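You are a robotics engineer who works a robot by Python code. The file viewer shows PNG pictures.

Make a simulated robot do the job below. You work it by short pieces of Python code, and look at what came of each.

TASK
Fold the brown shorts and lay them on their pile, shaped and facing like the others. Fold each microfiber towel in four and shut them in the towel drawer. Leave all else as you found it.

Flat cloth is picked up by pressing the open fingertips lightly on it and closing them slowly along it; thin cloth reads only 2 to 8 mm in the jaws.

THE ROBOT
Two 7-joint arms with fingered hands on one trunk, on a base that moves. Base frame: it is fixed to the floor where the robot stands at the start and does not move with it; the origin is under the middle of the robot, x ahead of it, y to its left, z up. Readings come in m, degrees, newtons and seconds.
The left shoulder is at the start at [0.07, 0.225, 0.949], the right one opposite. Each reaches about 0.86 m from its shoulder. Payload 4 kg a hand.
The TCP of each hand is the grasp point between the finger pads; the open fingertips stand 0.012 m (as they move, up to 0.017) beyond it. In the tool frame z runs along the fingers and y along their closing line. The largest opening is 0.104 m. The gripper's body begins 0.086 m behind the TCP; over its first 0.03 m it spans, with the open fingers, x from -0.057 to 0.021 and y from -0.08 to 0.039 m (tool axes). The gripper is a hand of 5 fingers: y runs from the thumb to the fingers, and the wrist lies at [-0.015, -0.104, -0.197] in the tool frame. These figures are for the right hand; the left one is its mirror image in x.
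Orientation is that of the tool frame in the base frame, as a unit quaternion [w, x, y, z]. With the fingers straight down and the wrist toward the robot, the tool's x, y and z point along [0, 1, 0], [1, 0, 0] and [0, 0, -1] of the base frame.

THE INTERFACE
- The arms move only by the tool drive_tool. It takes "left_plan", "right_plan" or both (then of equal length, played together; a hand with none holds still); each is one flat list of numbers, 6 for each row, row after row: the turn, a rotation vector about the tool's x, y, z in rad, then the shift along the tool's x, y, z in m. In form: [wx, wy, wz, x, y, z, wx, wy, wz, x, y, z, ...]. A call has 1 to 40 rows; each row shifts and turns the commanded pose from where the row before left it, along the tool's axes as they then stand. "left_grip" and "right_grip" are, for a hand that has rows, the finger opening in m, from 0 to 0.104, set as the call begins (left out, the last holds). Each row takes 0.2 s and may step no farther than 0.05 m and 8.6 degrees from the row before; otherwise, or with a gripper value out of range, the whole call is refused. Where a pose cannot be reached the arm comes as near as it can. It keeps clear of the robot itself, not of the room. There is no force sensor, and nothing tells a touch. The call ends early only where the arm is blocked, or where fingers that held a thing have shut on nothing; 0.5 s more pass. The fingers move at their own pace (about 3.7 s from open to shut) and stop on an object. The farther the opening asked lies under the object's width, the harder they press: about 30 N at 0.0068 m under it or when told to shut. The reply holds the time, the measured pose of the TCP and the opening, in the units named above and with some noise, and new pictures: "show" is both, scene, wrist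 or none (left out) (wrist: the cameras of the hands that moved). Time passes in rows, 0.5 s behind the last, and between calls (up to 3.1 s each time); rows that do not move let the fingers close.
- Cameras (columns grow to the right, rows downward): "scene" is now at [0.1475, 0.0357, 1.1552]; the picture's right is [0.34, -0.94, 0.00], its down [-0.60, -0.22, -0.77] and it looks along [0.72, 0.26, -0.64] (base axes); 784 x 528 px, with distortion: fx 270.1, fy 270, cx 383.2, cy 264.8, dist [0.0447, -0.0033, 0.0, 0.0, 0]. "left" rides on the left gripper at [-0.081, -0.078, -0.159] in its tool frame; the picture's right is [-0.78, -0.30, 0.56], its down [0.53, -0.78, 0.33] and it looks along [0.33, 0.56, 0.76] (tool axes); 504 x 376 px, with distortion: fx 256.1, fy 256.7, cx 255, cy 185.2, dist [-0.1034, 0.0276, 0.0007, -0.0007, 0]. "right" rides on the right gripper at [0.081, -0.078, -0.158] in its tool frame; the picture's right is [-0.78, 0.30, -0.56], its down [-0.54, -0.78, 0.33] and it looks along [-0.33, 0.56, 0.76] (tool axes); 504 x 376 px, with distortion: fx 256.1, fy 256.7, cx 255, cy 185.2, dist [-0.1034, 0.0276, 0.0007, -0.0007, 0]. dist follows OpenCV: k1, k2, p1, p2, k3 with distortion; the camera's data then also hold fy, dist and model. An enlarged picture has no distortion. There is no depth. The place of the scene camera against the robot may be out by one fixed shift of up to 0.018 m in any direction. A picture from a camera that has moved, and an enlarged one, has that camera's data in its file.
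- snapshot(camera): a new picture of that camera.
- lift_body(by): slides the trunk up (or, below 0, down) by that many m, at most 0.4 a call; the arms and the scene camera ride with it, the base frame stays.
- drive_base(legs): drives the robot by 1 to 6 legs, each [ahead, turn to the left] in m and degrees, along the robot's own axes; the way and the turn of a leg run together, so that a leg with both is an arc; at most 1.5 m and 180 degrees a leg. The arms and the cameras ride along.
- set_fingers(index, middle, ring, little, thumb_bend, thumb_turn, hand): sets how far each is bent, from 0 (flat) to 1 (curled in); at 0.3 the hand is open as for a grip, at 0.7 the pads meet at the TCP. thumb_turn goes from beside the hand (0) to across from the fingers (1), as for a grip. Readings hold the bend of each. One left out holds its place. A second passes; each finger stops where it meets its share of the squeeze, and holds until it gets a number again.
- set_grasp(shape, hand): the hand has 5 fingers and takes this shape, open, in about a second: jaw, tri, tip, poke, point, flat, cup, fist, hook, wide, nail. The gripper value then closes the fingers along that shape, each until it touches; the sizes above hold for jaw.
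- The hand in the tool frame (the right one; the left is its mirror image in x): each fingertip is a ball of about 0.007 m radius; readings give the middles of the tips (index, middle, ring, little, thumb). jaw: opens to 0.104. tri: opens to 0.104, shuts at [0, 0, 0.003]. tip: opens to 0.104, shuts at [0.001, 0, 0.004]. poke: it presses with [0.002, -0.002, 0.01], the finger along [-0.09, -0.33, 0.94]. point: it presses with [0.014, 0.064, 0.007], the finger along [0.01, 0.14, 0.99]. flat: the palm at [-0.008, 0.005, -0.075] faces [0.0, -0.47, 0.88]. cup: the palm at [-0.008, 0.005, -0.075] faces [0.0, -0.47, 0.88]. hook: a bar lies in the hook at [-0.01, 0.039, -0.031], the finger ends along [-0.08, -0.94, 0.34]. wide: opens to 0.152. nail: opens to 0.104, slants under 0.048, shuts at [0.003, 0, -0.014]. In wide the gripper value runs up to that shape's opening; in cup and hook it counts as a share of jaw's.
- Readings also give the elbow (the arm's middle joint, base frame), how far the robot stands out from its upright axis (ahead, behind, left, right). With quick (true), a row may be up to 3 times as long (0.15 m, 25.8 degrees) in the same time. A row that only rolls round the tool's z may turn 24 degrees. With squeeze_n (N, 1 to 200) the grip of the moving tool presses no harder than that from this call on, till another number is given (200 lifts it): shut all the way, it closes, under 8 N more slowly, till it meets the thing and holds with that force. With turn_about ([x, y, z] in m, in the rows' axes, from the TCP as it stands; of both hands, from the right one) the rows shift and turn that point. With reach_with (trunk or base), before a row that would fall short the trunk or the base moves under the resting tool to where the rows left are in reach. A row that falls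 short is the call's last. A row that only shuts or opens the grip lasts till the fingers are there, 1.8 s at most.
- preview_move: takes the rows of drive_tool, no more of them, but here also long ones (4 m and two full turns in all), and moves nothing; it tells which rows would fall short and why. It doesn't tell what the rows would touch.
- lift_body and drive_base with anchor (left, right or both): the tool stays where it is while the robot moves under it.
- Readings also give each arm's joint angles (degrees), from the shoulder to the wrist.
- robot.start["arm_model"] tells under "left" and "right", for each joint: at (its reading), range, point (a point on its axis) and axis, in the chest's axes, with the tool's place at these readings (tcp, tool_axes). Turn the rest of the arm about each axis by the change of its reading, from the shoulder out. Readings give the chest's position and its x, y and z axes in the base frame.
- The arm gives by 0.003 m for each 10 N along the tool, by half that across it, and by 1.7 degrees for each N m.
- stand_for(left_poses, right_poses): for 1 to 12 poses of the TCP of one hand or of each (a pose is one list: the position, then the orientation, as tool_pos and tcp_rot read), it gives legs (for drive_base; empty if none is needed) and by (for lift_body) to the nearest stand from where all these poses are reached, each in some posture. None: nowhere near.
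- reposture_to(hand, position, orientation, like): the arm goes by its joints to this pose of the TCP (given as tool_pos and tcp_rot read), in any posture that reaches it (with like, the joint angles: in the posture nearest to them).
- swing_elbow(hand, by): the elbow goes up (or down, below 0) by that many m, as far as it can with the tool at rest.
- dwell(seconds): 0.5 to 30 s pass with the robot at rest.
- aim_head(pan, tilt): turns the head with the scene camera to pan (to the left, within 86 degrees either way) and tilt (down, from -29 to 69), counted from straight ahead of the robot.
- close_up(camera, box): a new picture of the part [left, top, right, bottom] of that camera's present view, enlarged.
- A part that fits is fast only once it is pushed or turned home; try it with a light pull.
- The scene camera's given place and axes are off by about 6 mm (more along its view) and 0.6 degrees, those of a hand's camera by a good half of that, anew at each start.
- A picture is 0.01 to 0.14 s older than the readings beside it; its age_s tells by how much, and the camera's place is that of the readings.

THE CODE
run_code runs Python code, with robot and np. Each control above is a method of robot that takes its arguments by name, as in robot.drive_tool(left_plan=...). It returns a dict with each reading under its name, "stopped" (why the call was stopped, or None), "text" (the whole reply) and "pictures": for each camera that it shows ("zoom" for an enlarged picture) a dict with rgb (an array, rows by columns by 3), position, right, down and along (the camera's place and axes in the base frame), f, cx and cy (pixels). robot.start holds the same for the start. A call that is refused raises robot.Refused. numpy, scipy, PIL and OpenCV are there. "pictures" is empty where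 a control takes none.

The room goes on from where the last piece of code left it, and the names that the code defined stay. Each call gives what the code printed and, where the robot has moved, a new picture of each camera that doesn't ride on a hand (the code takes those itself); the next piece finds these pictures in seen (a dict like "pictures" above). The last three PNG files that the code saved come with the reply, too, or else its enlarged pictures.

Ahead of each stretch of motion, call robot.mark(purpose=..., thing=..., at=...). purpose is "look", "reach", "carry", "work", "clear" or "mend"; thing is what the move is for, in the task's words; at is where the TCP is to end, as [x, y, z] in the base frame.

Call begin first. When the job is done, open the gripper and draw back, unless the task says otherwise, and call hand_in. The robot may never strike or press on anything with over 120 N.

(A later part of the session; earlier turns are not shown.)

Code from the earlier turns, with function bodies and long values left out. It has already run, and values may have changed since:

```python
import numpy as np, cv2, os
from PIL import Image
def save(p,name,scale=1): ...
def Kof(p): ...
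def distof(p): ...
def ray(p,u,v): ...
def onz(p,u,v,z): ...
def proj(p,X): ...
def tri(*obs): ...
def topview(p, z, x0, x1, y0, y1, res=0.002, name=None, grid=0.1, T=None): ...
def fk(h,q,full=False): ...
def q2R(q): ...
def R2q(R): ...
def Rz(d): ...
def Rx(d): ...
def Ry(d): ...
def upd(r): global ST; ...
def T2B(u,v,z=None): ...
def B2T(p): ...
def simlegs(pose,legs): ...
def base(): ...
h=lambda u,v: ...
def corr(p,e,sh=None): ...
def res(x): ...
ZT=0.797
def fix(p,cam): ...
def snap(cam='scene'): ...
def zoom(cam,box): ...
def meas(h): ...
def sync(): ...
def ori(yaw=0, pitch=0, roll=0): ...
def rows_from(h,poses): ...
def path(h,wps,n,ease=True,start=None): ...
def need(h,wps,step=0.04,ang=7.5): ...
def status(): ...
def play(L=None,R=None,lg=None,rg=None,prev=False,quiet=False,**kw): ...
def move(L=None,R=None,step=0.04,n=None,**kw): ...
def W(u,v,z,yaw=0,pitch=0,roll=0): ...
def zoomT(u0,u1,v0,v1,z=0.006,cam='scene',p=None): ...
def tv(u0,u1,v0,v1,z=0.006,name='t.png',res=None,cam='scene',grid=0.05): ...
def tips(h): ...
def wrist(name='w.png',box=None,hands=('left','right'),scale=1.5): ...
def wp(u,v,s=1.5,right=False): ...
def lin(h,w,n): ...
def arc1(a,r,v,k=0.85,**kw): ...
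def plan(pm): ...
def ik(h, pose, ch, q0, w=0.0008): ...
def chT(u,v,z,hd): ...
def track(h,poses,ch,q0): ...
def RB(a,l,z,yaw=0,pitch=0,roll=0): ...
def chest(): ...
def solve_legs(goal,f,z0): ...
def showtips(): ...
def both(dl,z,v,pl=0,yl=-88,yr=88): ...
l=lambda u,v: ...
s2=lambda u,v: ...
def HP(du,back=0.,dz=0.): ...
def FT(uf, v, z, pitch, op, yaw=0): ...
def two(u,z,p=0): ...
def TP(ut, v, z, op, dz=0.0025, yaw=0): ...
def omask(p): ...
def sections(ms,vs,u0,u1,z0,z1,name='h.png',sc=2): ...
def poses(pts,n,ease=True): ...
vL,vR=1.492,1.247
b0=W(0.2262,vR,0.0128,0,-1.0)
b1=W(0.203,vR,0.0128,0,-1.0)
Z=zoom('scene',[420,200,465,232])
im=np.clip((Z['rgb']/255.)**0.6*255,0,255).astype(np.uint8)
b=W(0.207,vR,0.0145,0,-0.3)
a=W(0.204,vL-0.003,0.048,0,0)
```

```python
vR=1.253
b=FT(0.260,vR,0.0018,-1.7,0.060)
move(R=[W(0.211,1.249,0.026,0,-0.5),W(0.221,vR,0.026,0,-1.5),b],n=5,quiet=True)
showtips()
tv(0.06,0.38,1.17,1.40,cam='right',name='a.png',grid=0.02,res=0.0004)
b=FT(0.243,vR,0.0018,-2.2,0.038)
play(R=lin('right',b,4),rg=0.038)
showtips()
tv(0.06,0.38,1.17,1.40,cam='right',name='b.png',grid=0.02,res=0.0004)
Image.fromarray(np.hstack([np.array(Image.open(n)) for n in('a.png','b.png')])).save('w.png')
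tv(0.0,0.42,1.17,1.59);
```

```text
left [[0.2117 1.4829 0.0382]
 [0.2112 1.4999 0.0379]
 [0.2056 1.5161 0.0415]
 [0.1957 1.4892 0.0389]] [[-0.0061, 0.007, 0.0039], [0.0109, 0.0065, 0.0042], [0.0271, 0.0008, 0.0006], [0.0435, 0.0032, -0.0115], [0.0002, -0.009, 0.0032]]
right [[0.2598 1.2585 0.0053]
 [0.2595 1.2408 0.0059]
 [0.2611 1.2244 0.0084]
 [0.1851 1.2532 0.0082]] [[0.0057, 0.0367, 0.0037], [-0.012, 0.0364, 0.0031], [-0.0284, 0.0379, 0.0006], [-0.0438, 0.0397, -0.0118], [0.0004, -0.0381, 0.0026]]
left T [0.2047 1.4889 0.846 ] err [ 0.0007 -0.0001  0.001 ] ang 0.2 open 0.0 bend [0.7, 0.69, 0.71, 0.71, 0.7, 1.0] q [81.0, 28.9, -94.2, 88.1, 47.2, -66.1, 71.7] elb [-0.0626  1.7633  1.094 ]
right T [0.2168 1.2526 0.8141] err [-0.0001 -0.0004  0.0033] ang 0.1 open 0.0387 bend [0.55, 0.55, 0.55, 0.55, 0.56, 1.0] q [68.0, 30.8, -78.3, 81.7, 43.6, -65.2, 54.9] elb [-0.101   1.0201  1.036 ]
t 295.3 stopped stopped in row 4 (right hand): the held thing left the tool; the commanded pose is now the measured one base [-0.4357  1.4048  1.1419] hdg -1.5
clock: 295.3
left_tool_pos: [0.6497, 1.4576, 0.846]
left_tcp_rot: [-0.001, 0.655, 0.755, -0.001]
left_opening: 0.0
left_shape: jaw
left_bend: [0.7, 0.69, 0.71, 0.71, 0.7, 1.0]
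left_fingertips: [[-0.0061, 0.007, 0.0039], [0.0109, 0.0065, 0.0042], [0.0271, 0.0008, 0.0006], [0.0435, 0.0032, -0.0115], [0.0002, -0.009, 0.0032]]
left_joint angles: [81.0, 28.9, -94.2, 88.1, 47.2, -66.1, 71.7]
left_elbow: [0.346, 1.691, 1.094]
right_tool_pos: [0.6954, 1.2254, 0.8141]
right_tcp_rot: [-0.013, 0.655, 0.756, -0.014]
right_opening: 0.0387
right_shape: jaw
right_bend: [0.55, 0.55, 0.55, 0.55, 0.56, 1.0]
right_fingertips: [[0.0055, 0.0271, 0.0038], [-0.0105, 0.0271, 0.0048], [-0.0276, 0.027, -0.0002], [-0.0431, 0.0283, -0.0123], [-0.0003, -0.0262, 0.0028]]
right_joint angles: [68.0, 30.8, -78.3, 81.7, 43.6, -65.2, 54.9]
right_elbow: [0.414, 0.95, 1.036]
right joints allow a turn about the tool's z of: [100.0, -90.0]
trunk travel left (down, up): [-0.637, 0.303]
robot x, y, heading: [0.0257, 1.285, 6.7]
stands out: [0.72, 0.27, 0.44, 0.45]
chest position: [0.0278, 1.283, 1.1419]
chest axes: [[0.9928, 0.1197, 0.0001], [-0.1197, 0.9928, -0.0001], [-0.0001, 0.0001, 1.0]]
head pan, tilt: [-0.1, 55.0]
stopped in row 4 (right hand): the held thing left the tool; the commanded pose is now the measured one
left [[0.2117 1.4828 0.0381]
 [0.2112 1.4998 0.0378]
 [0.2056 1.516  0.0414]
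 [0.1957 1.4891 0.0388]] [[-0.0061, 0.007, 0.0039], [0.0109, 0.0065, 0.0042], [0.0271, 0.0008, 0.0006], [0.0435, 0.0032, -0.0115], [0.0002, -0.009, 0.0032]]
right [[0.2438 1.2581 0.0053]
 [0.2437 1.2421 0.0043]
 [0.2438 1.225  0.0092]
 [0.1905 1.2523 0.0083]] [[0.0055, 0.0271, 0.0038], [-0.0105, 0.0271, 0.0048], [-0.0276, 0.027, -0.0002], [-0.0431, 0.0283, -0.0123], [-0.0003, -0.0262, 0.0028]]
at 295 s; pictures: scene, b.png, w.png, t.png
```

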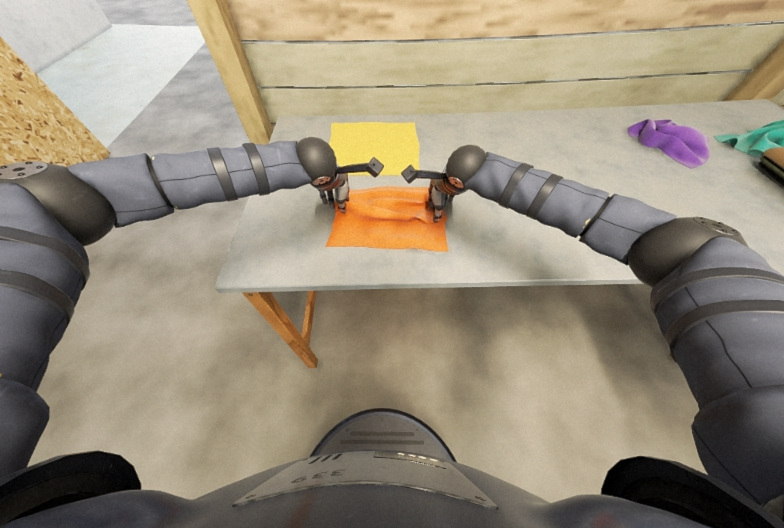

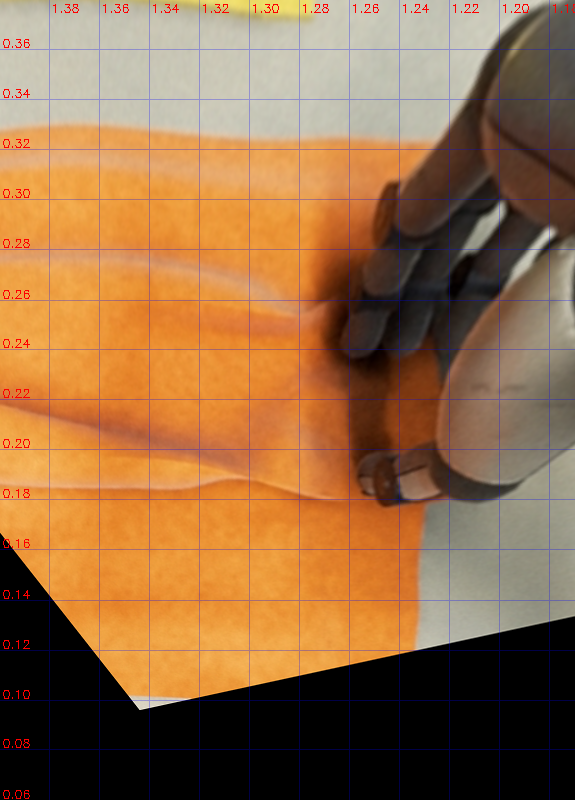

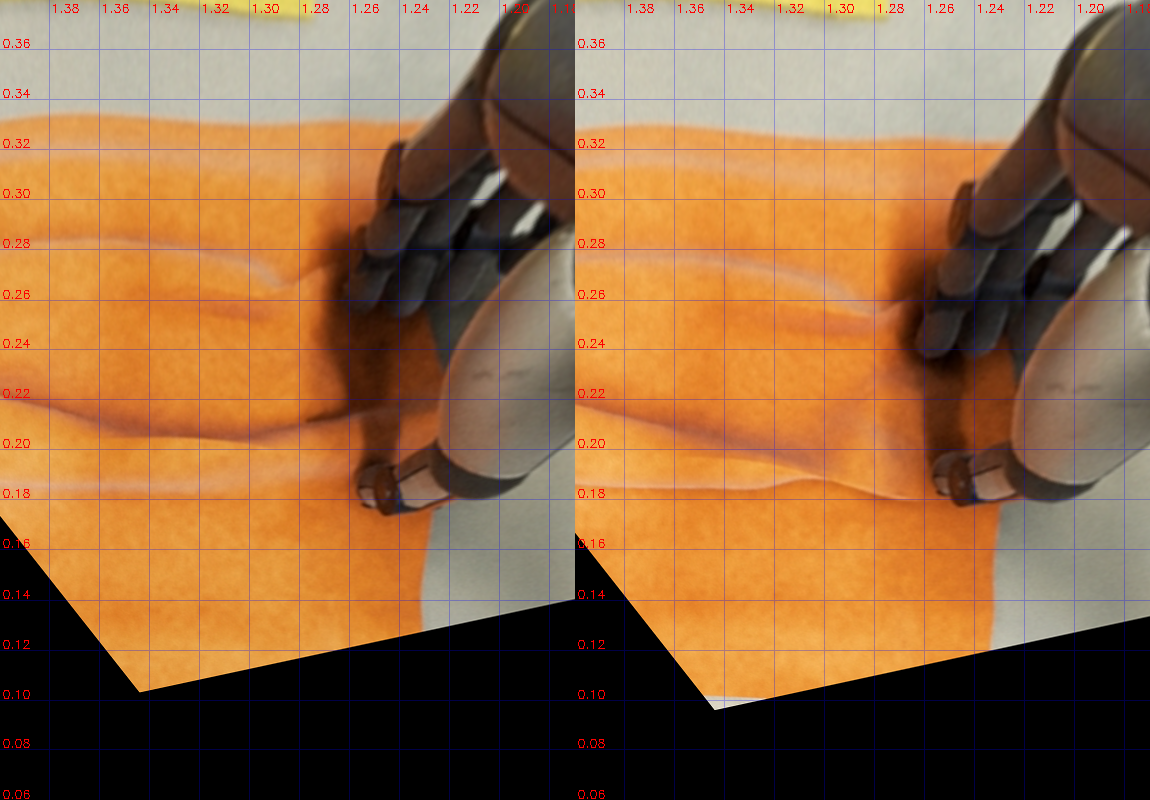

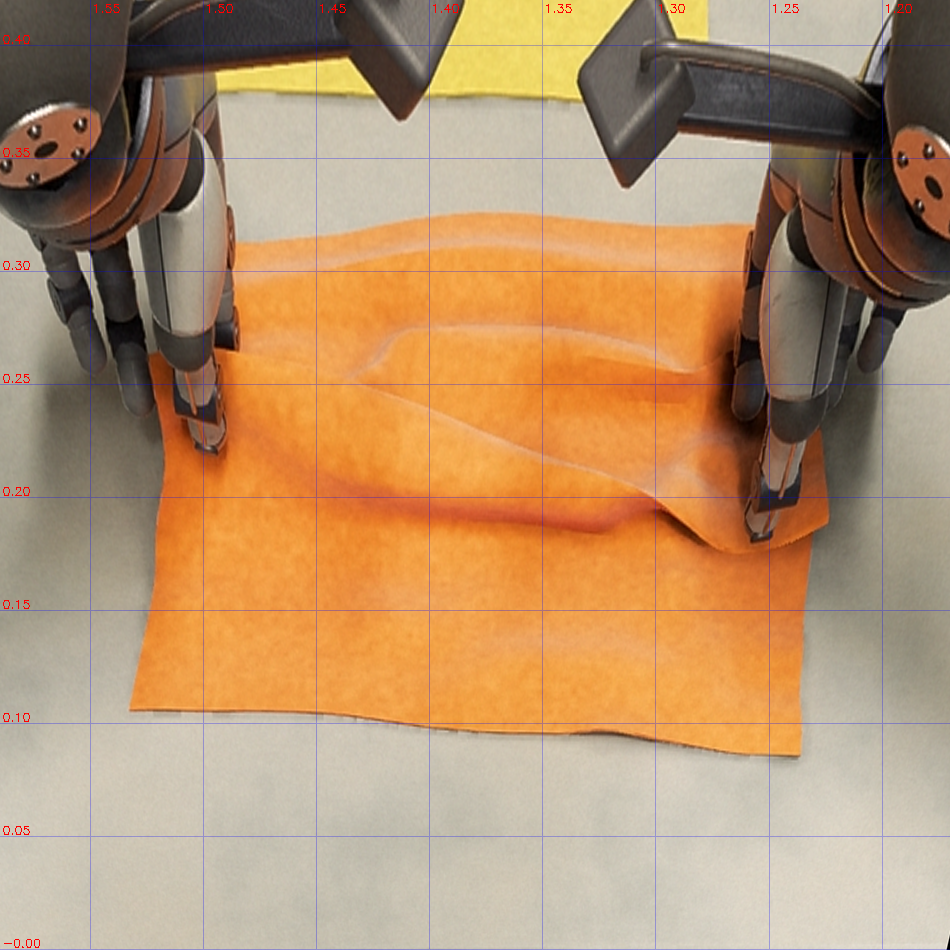

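```python
move(R=[W(0.215,1.252,0.036,0,-1.5),W(0.192,1.251,0.042,0,-1.0)],n=5,rg=0.044)
showtips()
ZR=zoom('right',[90,130,290,290]);Image.fromarray(ZR['rgb']).resize((1008,752),Image.LANCZOS).save('w.png')
ZS=zoom('scene',[385,185,465,250]);Image.fromarray(ZS['rgb']).save('z.png')
tv(0.0,0.42,1.17,1.59);
```

```text
left T [0.205  1.489  0.8458] err [ 0.0003  0.0001 -0.0002] ang 0.0 open 0.0 bend [0.7, 0.69, 0.71, 0.71, 0.7, 1.0] q [81.0, 28.9, -94.2, 88.1, 47.2, -66.1, 71.7] elb [-0.0626  1.7633  1.094 ]
right T [0.1927 1.2509 0.838 ] err [ 0.0007 -0.0001 -0.001 ] ang 0.2 open 0.044 bend [0.53, 0.53, 0.53, 0.53, 0.54, 1.0] q [68.2, 34.8, -77.2, 91.1, 42.1, -69.4, 58.4] elb [-0.1109  1.0003  1.041 ]
t 296.9 stopped None base [-0.4353  1.4048  1.1419] hdg -1.5
left [[0.212  1.4829 0.0379]
 [0.2115 1.4999 0.0376]
 [0.2059 1.5161 0.0412]
 [0.196  1.4892 0.0386]] [[-0.0061, 0.007, 0.0039], [0.0109, 0.0065, 0.0042], [0.0271, 0.0008, 0.0006], [0.0435, 0.0032, -0.0115], [0.0002, -0.009, 0.0032]]
right [[0.2219 1.2576 0.0295]
 [0.2234 1.2403 0.0296]
 [0.2221 1.2234 0.0334]
 [0.1626 1.2511 0.0308]] [[0.0067, 0.0292, 0.0041], [-0.0106, 0.0307, 0.004], [-0.0275, 0.0293, 0.0002], [-0.0428, 0.0306, -0.0119], [0.0002, -0.0301, 0.0036]]
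at 297 s; pictures: scene, w.png, z.png, t.png
```

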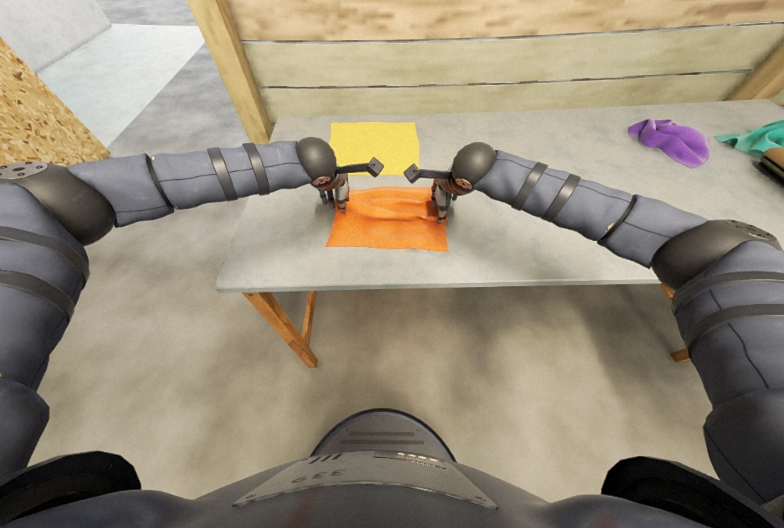

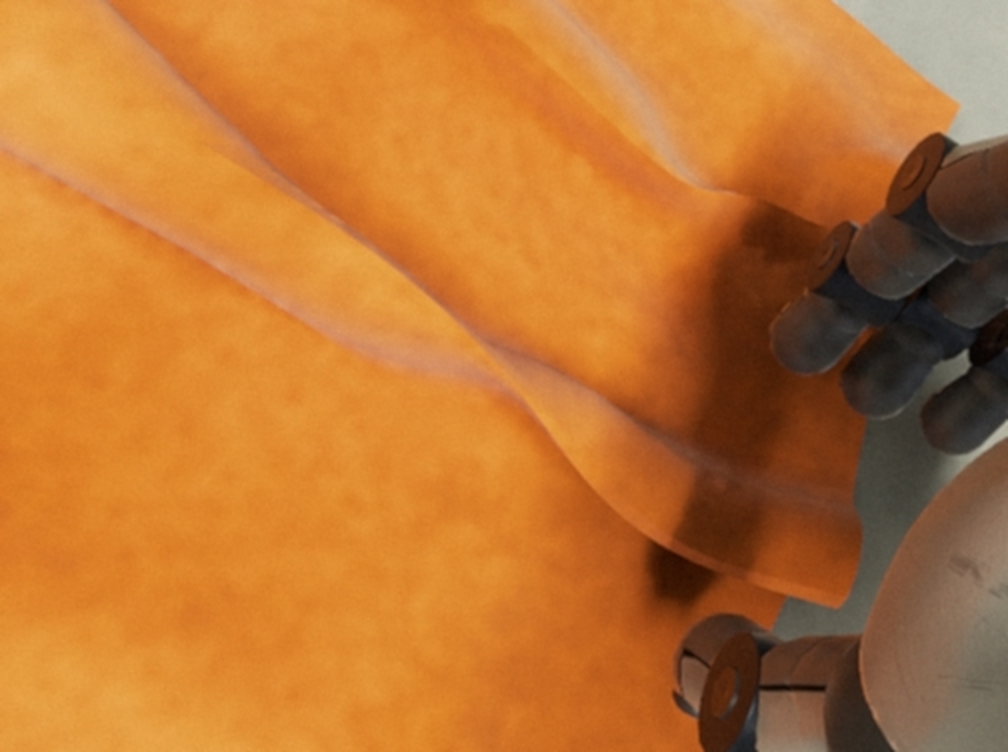

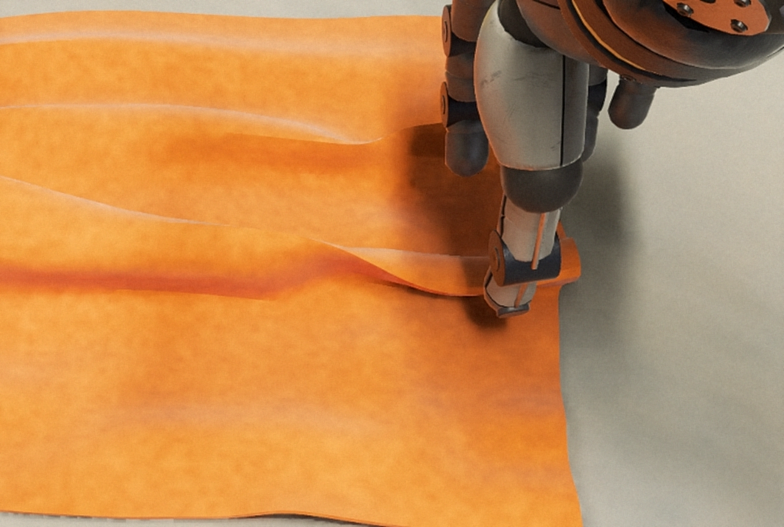

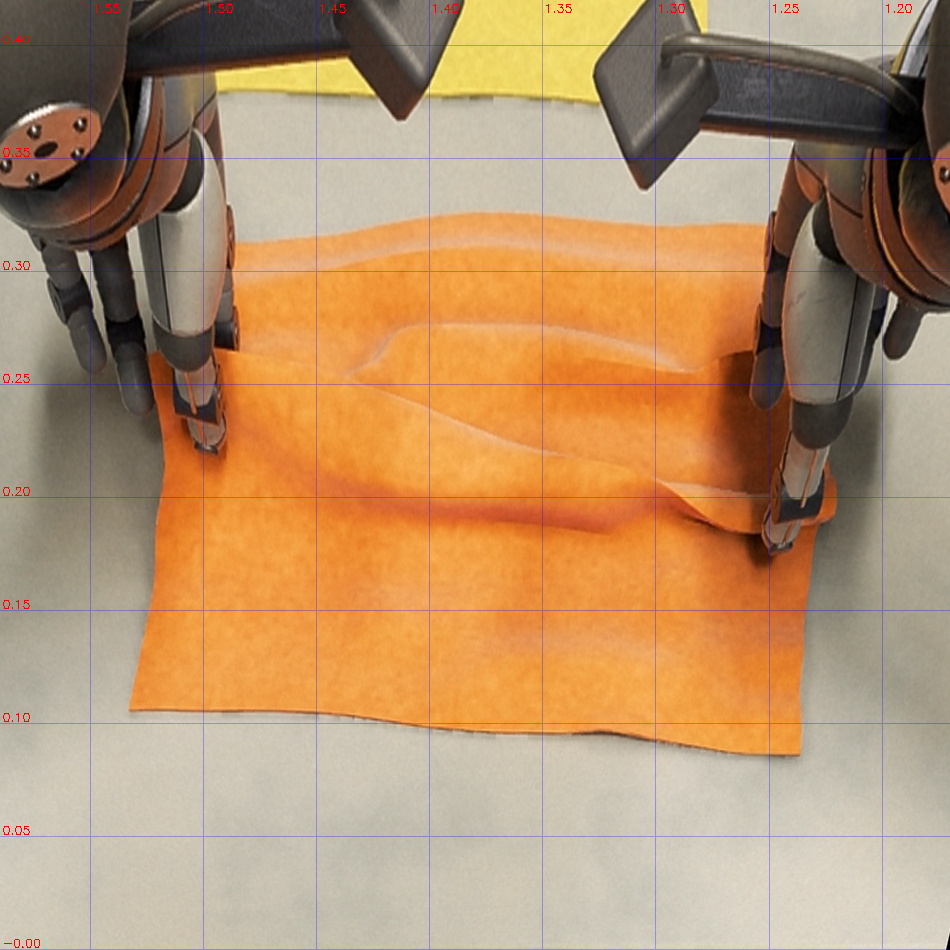

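```python
move(L=[W(0.212,1.487,0.105,0,0)],n=5)
ZR=zoom('right',[90,130,290,290]);Image.fromarray(ZR['rgb']).resize((1008,752),Image.LANCZOS).save('w.png')
ZS=zoom('scene',[385,185,465,250]);Image.fromarray(ZS['rgb']).save('z.png')
tv(0.0,0.42,1.17,1.59);
```

```text
left T [0.2124 1.4866 0.9018] err [ 0.0004 -0.0004 -0.0002] ang 0.3 open 0.0 bend [0.7, 0.69, 0.71, 0.71, 0.7, 1.0] q [85.4, 28.8, -90.7, 88.2, 52.3, -70.5, 67.7] elb [-0.0596  1.7628  1.118 ]
right T [0.1922 1.251  0.8378] err [ 0.0002 -0.     -0.0012] ang 0.1 open 0.044 bend [0.53, 0.53, 0.53, 0.53, 0.54, 1.0] q [68.2, 34.8, -77.2, 91.1, 42.1, -69.4, 58.4] elb [-0.1109  1.0003  1.041 ]
t 298.3 stopped None base [-0.4355  1.4046  1.1419] hdg -1.5
at 298 s; pictures: scene, w.png, z.png, t.png
```

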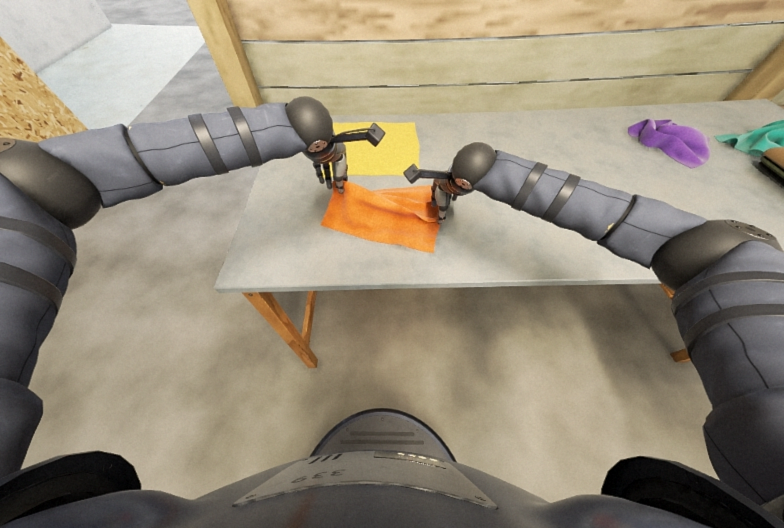

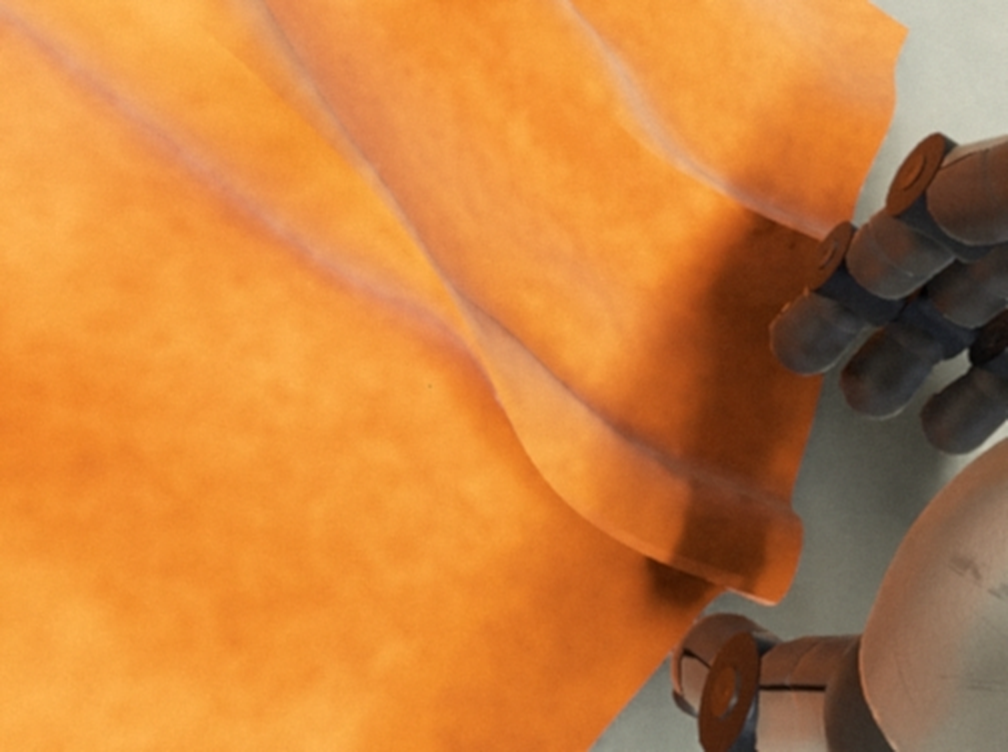

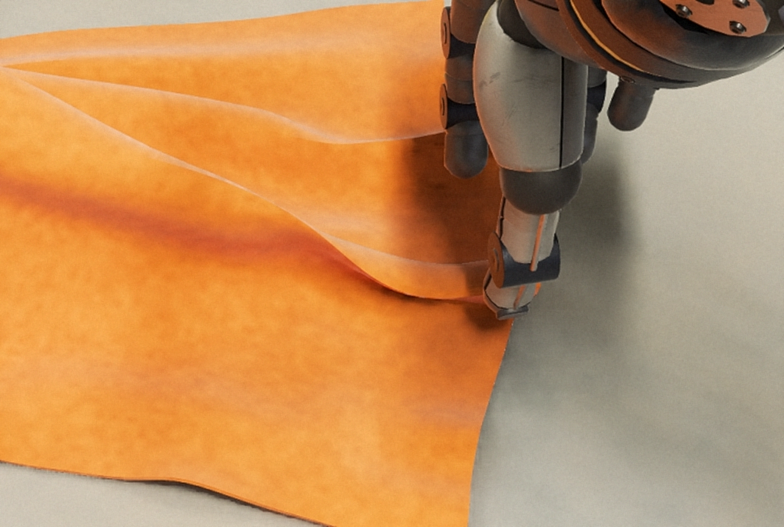

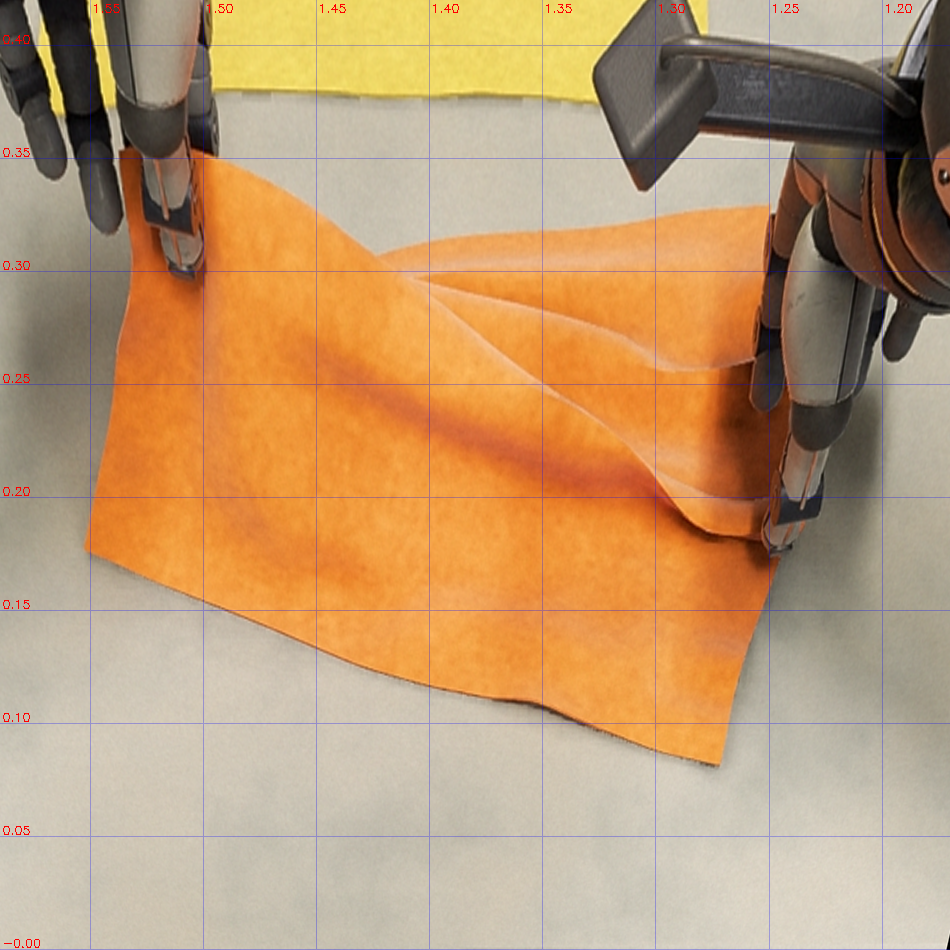

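```python
ZR=zoom('right',[170,200,280,282]);ZS=zoom('scene',[412,205,452,232]);ZL=zoom('left',[400,120,504,240])
def br(p,g=0.65): return np.clip((p['rgb']/255.)**g*255,0,255).astype(np.uint8)
Image.fromarray(br(ZR)).resize((1008,752),Image.LANCZOS).save('w.png');Image.fromarray(br(ZS)).save('z.png')
pl=snap('left');Image.fromarray(pl['rgb']).resize((1008,752),Image.LANCZOS).save('a.png')
print(proj(pl,[T2B(0.18,1.24,ZT+0.015),T2B(0.2,1.3,ZT+0.03)]))
```

```text
[[625.868  122.3139]
 [505.9926 144.1969]]
at 298 s; pictures: w.png, z.png, a.png
```

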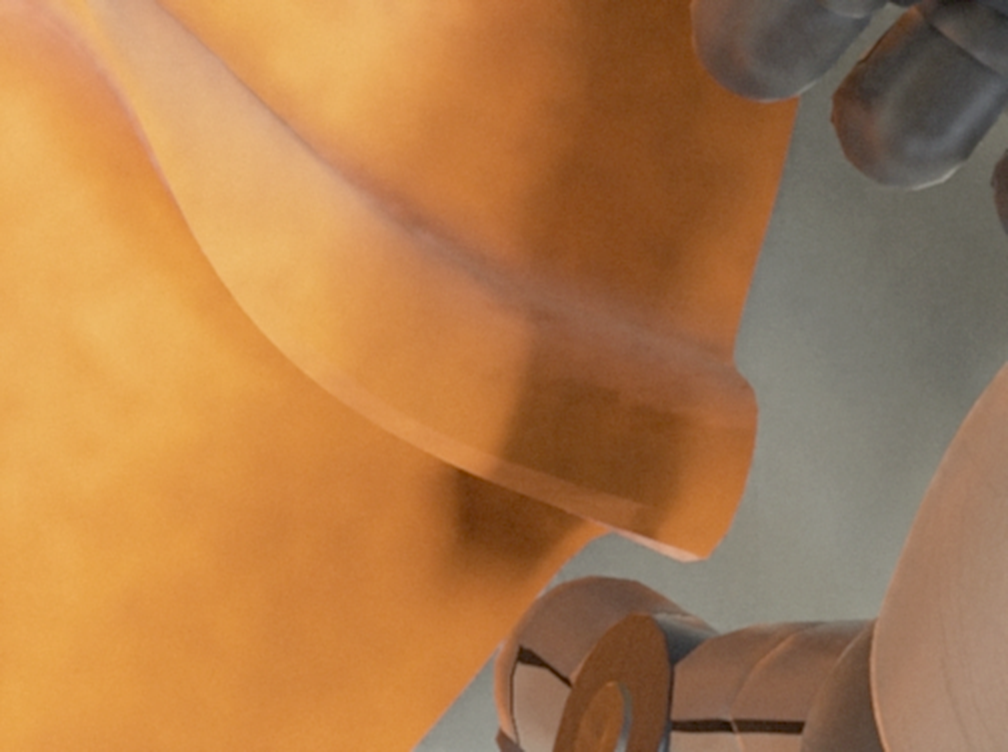

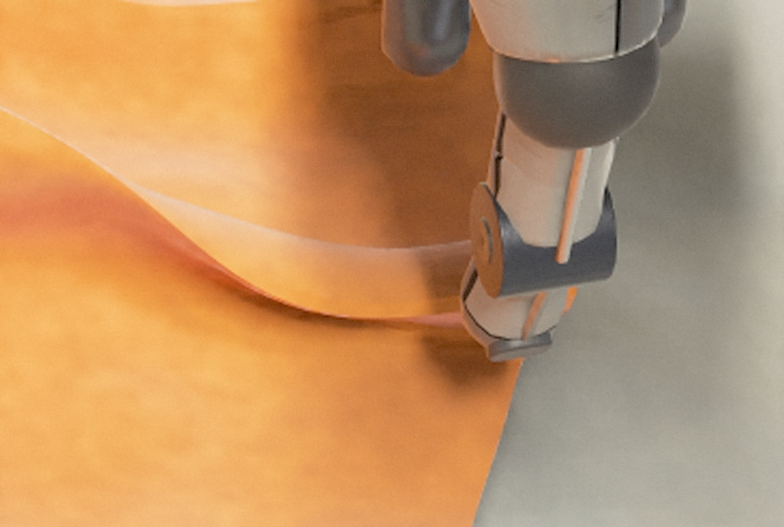

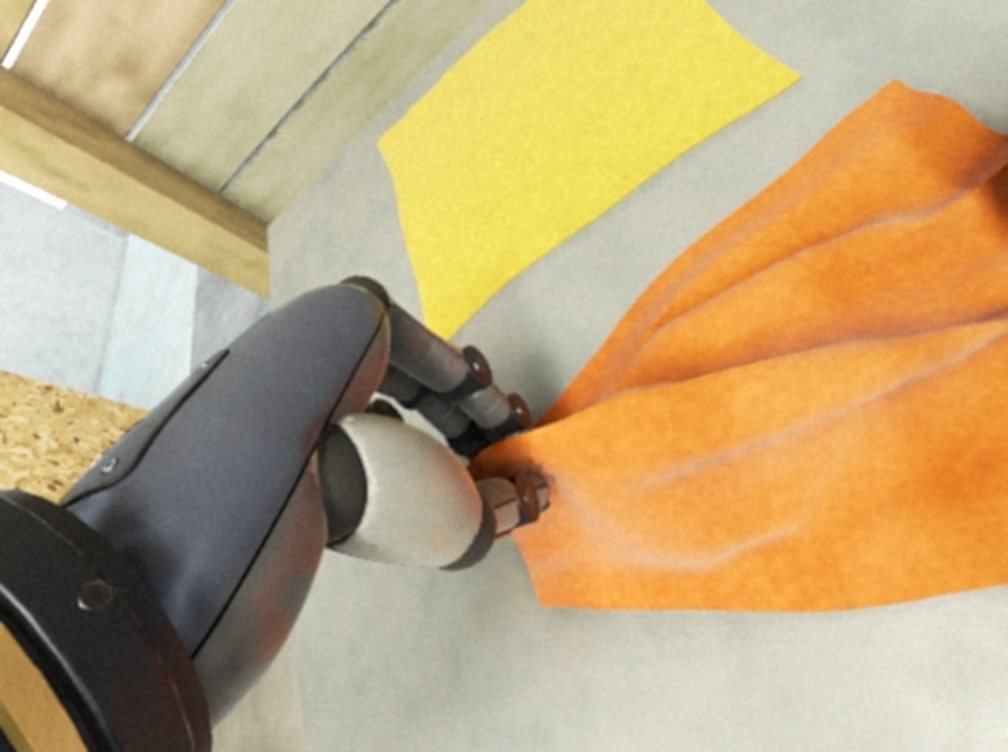

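```python
for o in (((ZS,566,317),(ZR,705/2,557/2)),((ZS,575,292),(ZR,742/2,490/2))):
    X,e=tri(*o);print(B2T(X)-[0,0,ZT],e)
for px in ((705,557),(600,521),(450,465),(300,366),(200,245),(757,410),(735,362),(530,300)):
    print(px,[np.round(B2T(onz(ZR,px[0]/2,px[1]/2,ZT+z))[:2],3) for z in (0.008,0.016,0.024)])
```

```text
[0.1807 1.2349 0.0108] [0.0032448756727053046, 0.003244875672705607]
[0.1892 1.2317 0.0076] [0.0032632062600993885, 0.00326320626009869]
(705, 557) [array([0.183, 1.23 ]), array([0.18 , 1.234]), array([0.178, 1.238])]
(600, 521) [array([0.181, 1.242]), array([0.179, 1.245]), array([0.176, 1.249])]
(450, 465) [array([0.179, 1.258]), array([0.177, 1.261]), array([0.174, 1.264])]
(300, 366) [array([0.181, 1.274]), array([0.178, 1.277]), array([0.175, 1.279])]
(200, 245) [array([0.186, 1.287]), array([0.183, 1.289]), array([0.18 , 1.291])]
(757, 410) [array([0.199, 1.23 ]), array([0.195, 1.234]), array([0.192, 1.238])]
(735, 362) [array([0.202, 1.234]), array([0.198, 1.238]), array([0.195, 1.242])]
(530, 300) [array([0.197, 1.257]), array([0.193, 1.26 ]), array([0.19 , 1.263])]
at 298 s; pictures: none, as the robot has not moved
```

```python
vR=1.303
Rw=[W(0.197,1.275,0.056,2,-1),W(0.202,1.300,0.050,3,-0.7),W(0.203,vR,0.0195,3,-0.7)]
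r=move(R=Rw,n=7,prev=True)
if 'every row is in reach' in r['text']:
    move(R=Rw,n=7,rg=0.050)
    showtips()
    ZR=zoom('right',[130,150,310,290]);Image.fromarray(br(ZR,0.8)).resize((1008,752),Image.LANCZOS).save('w.png')
    ZS=zoom('scene',[385,190,450,240]);Image.fromarray(br(ZS,0.8)).save('z.png')
```

```text
every row is in reach
right fingertips at the last pose, as now bent (base frame): [[0.702, 1.285, 0.811], [0.706, 1.268, 0.811], [0.71, 1.252, 0.815], [0.714, 1.237, 0.827], [0.645, 1.268, 0.813]]
left T [0.2125 1.4867 0.9016] err [ 0.0005 -0.0003 -0.0004] ang 0.2 open 0.0 bend [0.7, 0.69, 0.71, 0.71, 0.7, 1.0] q [85.3, 28.8, -90.7, 88.2, 52.3, -70.5, 67.7] elb [-0.0596  1.7628  1.118 ]
right T [0.2037 1.3031 0.8154] err [ 0.0007  0.0001 -0.0011] ang 0.1 open 0.0487 bend [0.51, 0.51, 0.51, 0.51, 0.51, 1.0] q [67.4, 26.7, -79.1, 84.5, 39.5, -67.2, 58.5] elb [-0.0919  1.0411  1.029 ]
t 300.2 stopped None base [-0.4353  1.4048  1.1421] hdg -1.5
left [[0.2195 1.4806 0.0937]
 [0.219  1.4976 0.0934]
 [0.2133 1.5138 0.097 ]
 [0.2035 1.4869 0.0944]] [[-0.0061, 0.007, 0.0039], [0.0109, 0.0065, 0.0042], [0.0271, 0.0008, 0.0006], [0.0435, 0.0032, -0.0115], [0.0002, -0.009, 0.0032]]
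right [[0.2357 1.3108 0.0069]
 [0.2365 1.2937 0.0069]
 [0.2369 1.2774 0.011 ]
 [0.1709 1.301  0.0093]] [[0.0061, 0.0324, 0.0041], [-0.0111, 0.0323, 0.0041], [-0.0274, 0.0318, 0.0001], [-0.0428, 0.0342, -0.0121], [-0.0004, -0.0328, 0.0025]]
at 300 s; pictures: scene, w.png, z.png
```

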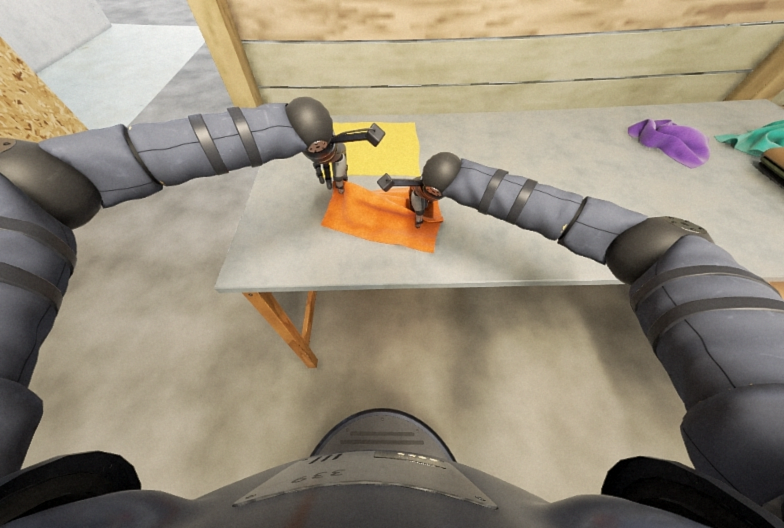

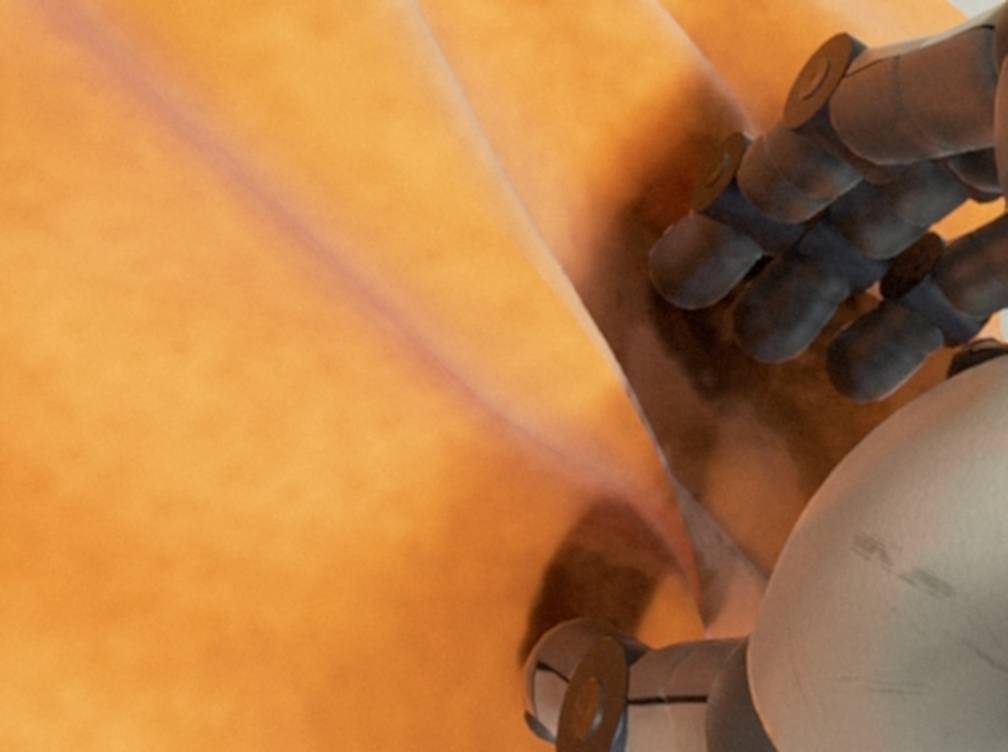

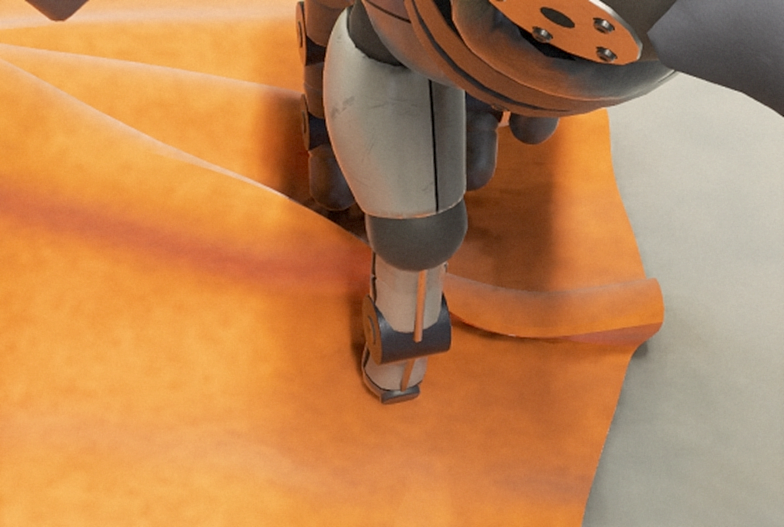

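```python
vR=1.307
b=W(0.203,vR,0.0195,3,-0.3)
play(R=lin('right',b,3)+[b]*6,rg=0.004)
showtips()
ZR=zoom('right',[130,150,310,290]);Image.fromarray(br(ZR,0.8)).resize((1008,752),Image.LANCZOS).save('w.png')
ZS=zoom('scene',[385,190,450,240]);Image.fromarray(br(ZS,0.8)).save('z.png')
tv(0.0,0.42,1.17,1.59);
```

```text
left T [0.2124 1.4867 0.9017] err [ 0.0004 -0.0003 -0.0003] ang 0.2 open 0.0 bend [0.7, 0.69, 0.71, 0.71, 0.7, 1.0] q [85.3, 28.8, -90.7, 88.2, 52.3, -70.5, 67.7] elb [-0.0596  1.7628  1.118 ]
right T [0.2034 1.3072 0.8159] err [ 0.0004  0.0002 -0.0006] ang 0.2 open 0.0028 bend [0.69, 0.7, 0.71, 0.71, 0.69, 1.0] q [67.4, 26.2, -79.0, 84.3, 39.3, -67.5, 58.8] elb [-0.0905  1.0439  1.029 ]
t 302.4 stopped None base [-0.4354  1.4048  1.1421] hdg -1.5
left [[0.2194 1.4806 0.0938]
 [0.2189 1.4976 0.0935]
 [0.2132 1.5138 0.0971]
 [0.2034 1.4869 0.0945]] [[-0.0061, 0.007, 0.0039], [0.0109, 0.0065, 0.0042], [0.0271, 0.0008, 0.0006], [0.0435, 0.0032, -0.0115], [0.0002, -0.009, 0.0032]]
right [[0.212  1.3137 0.0078]
 [0.2106 1.2968 0.0079]
 [0.2081 1.2791 0.0126]
 [0.198  1.3079 0.0101]] [[0.0061, 0.009, 0.004], [-0.0107, 0.0067, 0.004], [-0.0283, 0.0032, -0.0007], [-0.0421, 0.0063, -0.0127], [0.001, -0.0053, 0.0018]]
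at 302 s; pictures: scene, w.png, z.png, t.png
```

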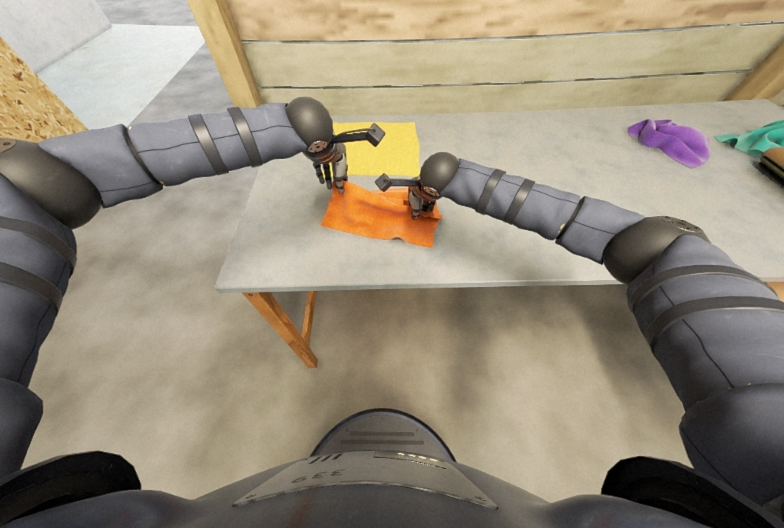

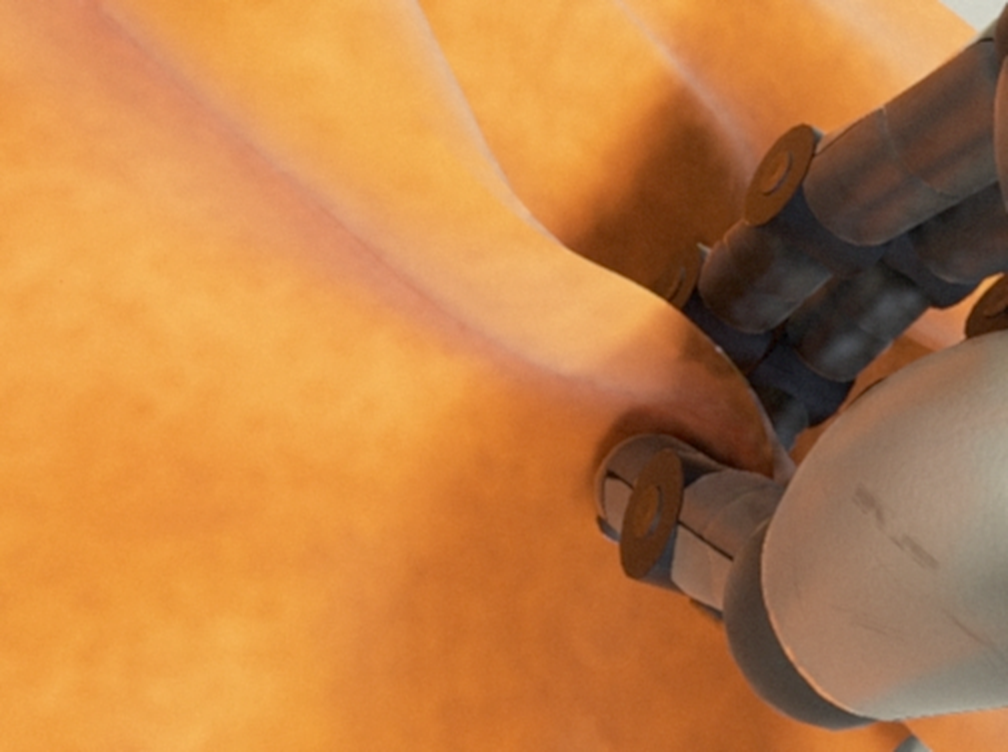

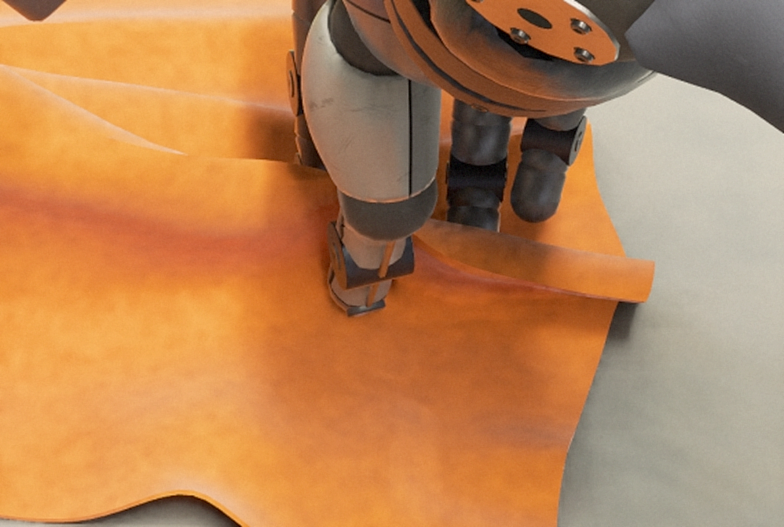

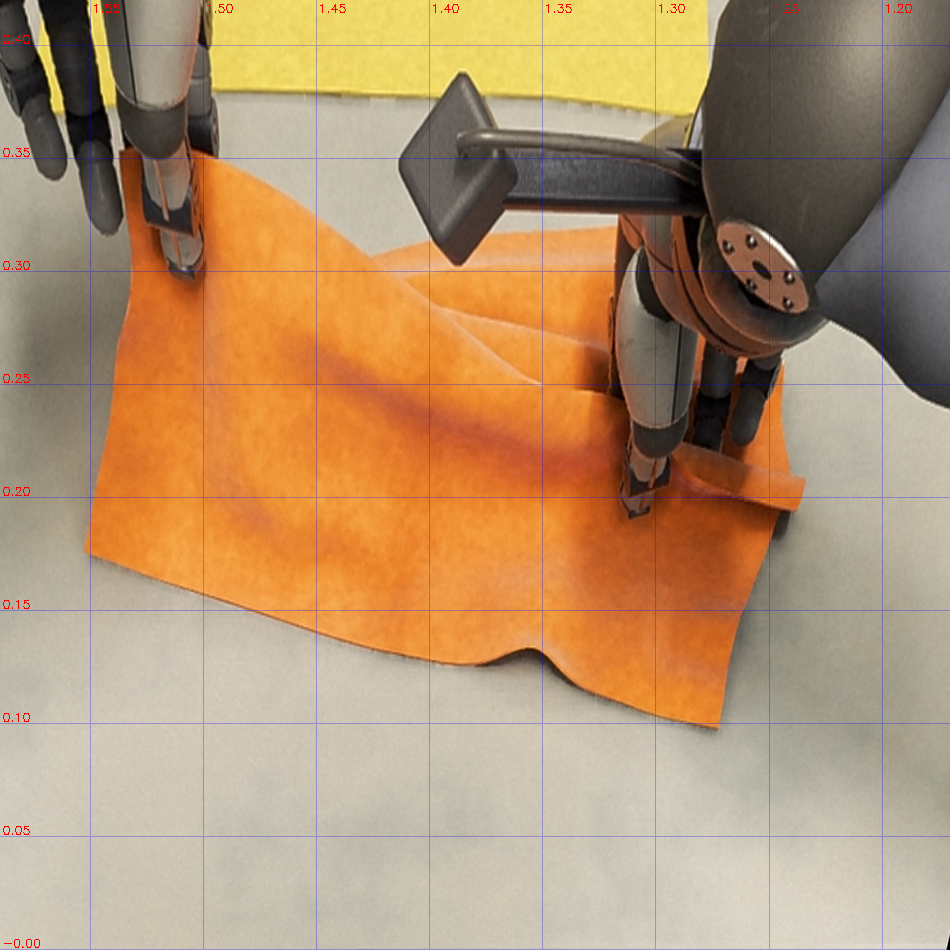

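```python
vL,vR=1.488,1.288
def two2(u,z,p=0,y=13): return W(u,vL,z,-y,p),W(u,vR,z,y,p)
Lw=[W(0.217,1.4875,0.125,-8,0),two2(0.245,0.165)[0]];Rw=[W(0.21,1.297,0.07,10,0),two2(0.245,0.165)[1]]
La=lin('left',Lw[0],4)+path('left',[Lw[1]],6,ease=False,start=Lw[0]);Ra=lin('right',Rw[0],4)+path('right',[Rw[1]],6,ease=False,start=Rw[0])
print([round(float(np.linalg.norm(a[0]-b[0])),4) for a,b in zip(La,Ra)])
r=play(L=La,R=Ra,prev=True)
if 'every row is in reach' in r['text']:
    robot.mark(purpose='work',thing='orange microfiber towel',at=[float(x) for x in Rw[-1][0]])
    play(L=La,R=Ra)
    PW=wrist(scale=1.5)
    ZS=zoom('scene',[310,130,470,240]);Image.fromarray(ZS['rgb']).save('z.png')
```

```text
[0.1987, 0.1983, 0.1982, 0.1984, 0.1976, 0.1972, 0.1972, 0.1977, 0.1986, 0.2]
every row is in reach
left fingertips at the last pose, as now bent (base frame): [[0.696, 1.456, 0.958], [0.698, 1.473, 0.958], [0.693, 1.489, 0.962], [0.696, 1.505, 0.974], [0.681, 1.463, 0.959]]
right fingertips at the last pose, as now bent (base frame): [[0.725, 1.273, 0.957], [0.728, 1.257, 0.957], [0.732, 1.24, 0.961], [0.74, 1.227, 0.973], [0.713, 1.263, 0.959]]
left T [0.245  1.488  0.9619] err [-0.     -0.     -0.0001] ang 0.3 open 0.0 bend [0.7, 0.69, 0.71, 0.71, 0.7, 1.0] q [90.4, 28.2, -87.4, 79.5, 64.7, -65.1, 44.7] elb [-0.0571  1.7594  1.145 ]
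right T [0.2455 1.2879 0.9607] err [ 0.0005 -0.0001 -0.0013] ang 0.2 open 0.0006 bend [0.68, 0.71, 0.71, 0.71, 0.69, 1.0] q [81.0, 26.8, -72.2, 77.8, 58.0, -70.9, 35.8] elb [-0.0739  1.0395  1.1   ]
t 305.0 stopped None base [-0.4354  1.4049  1.1418] hdg -1.5
at 306 s; pictures: scene, w.png, z.png
```

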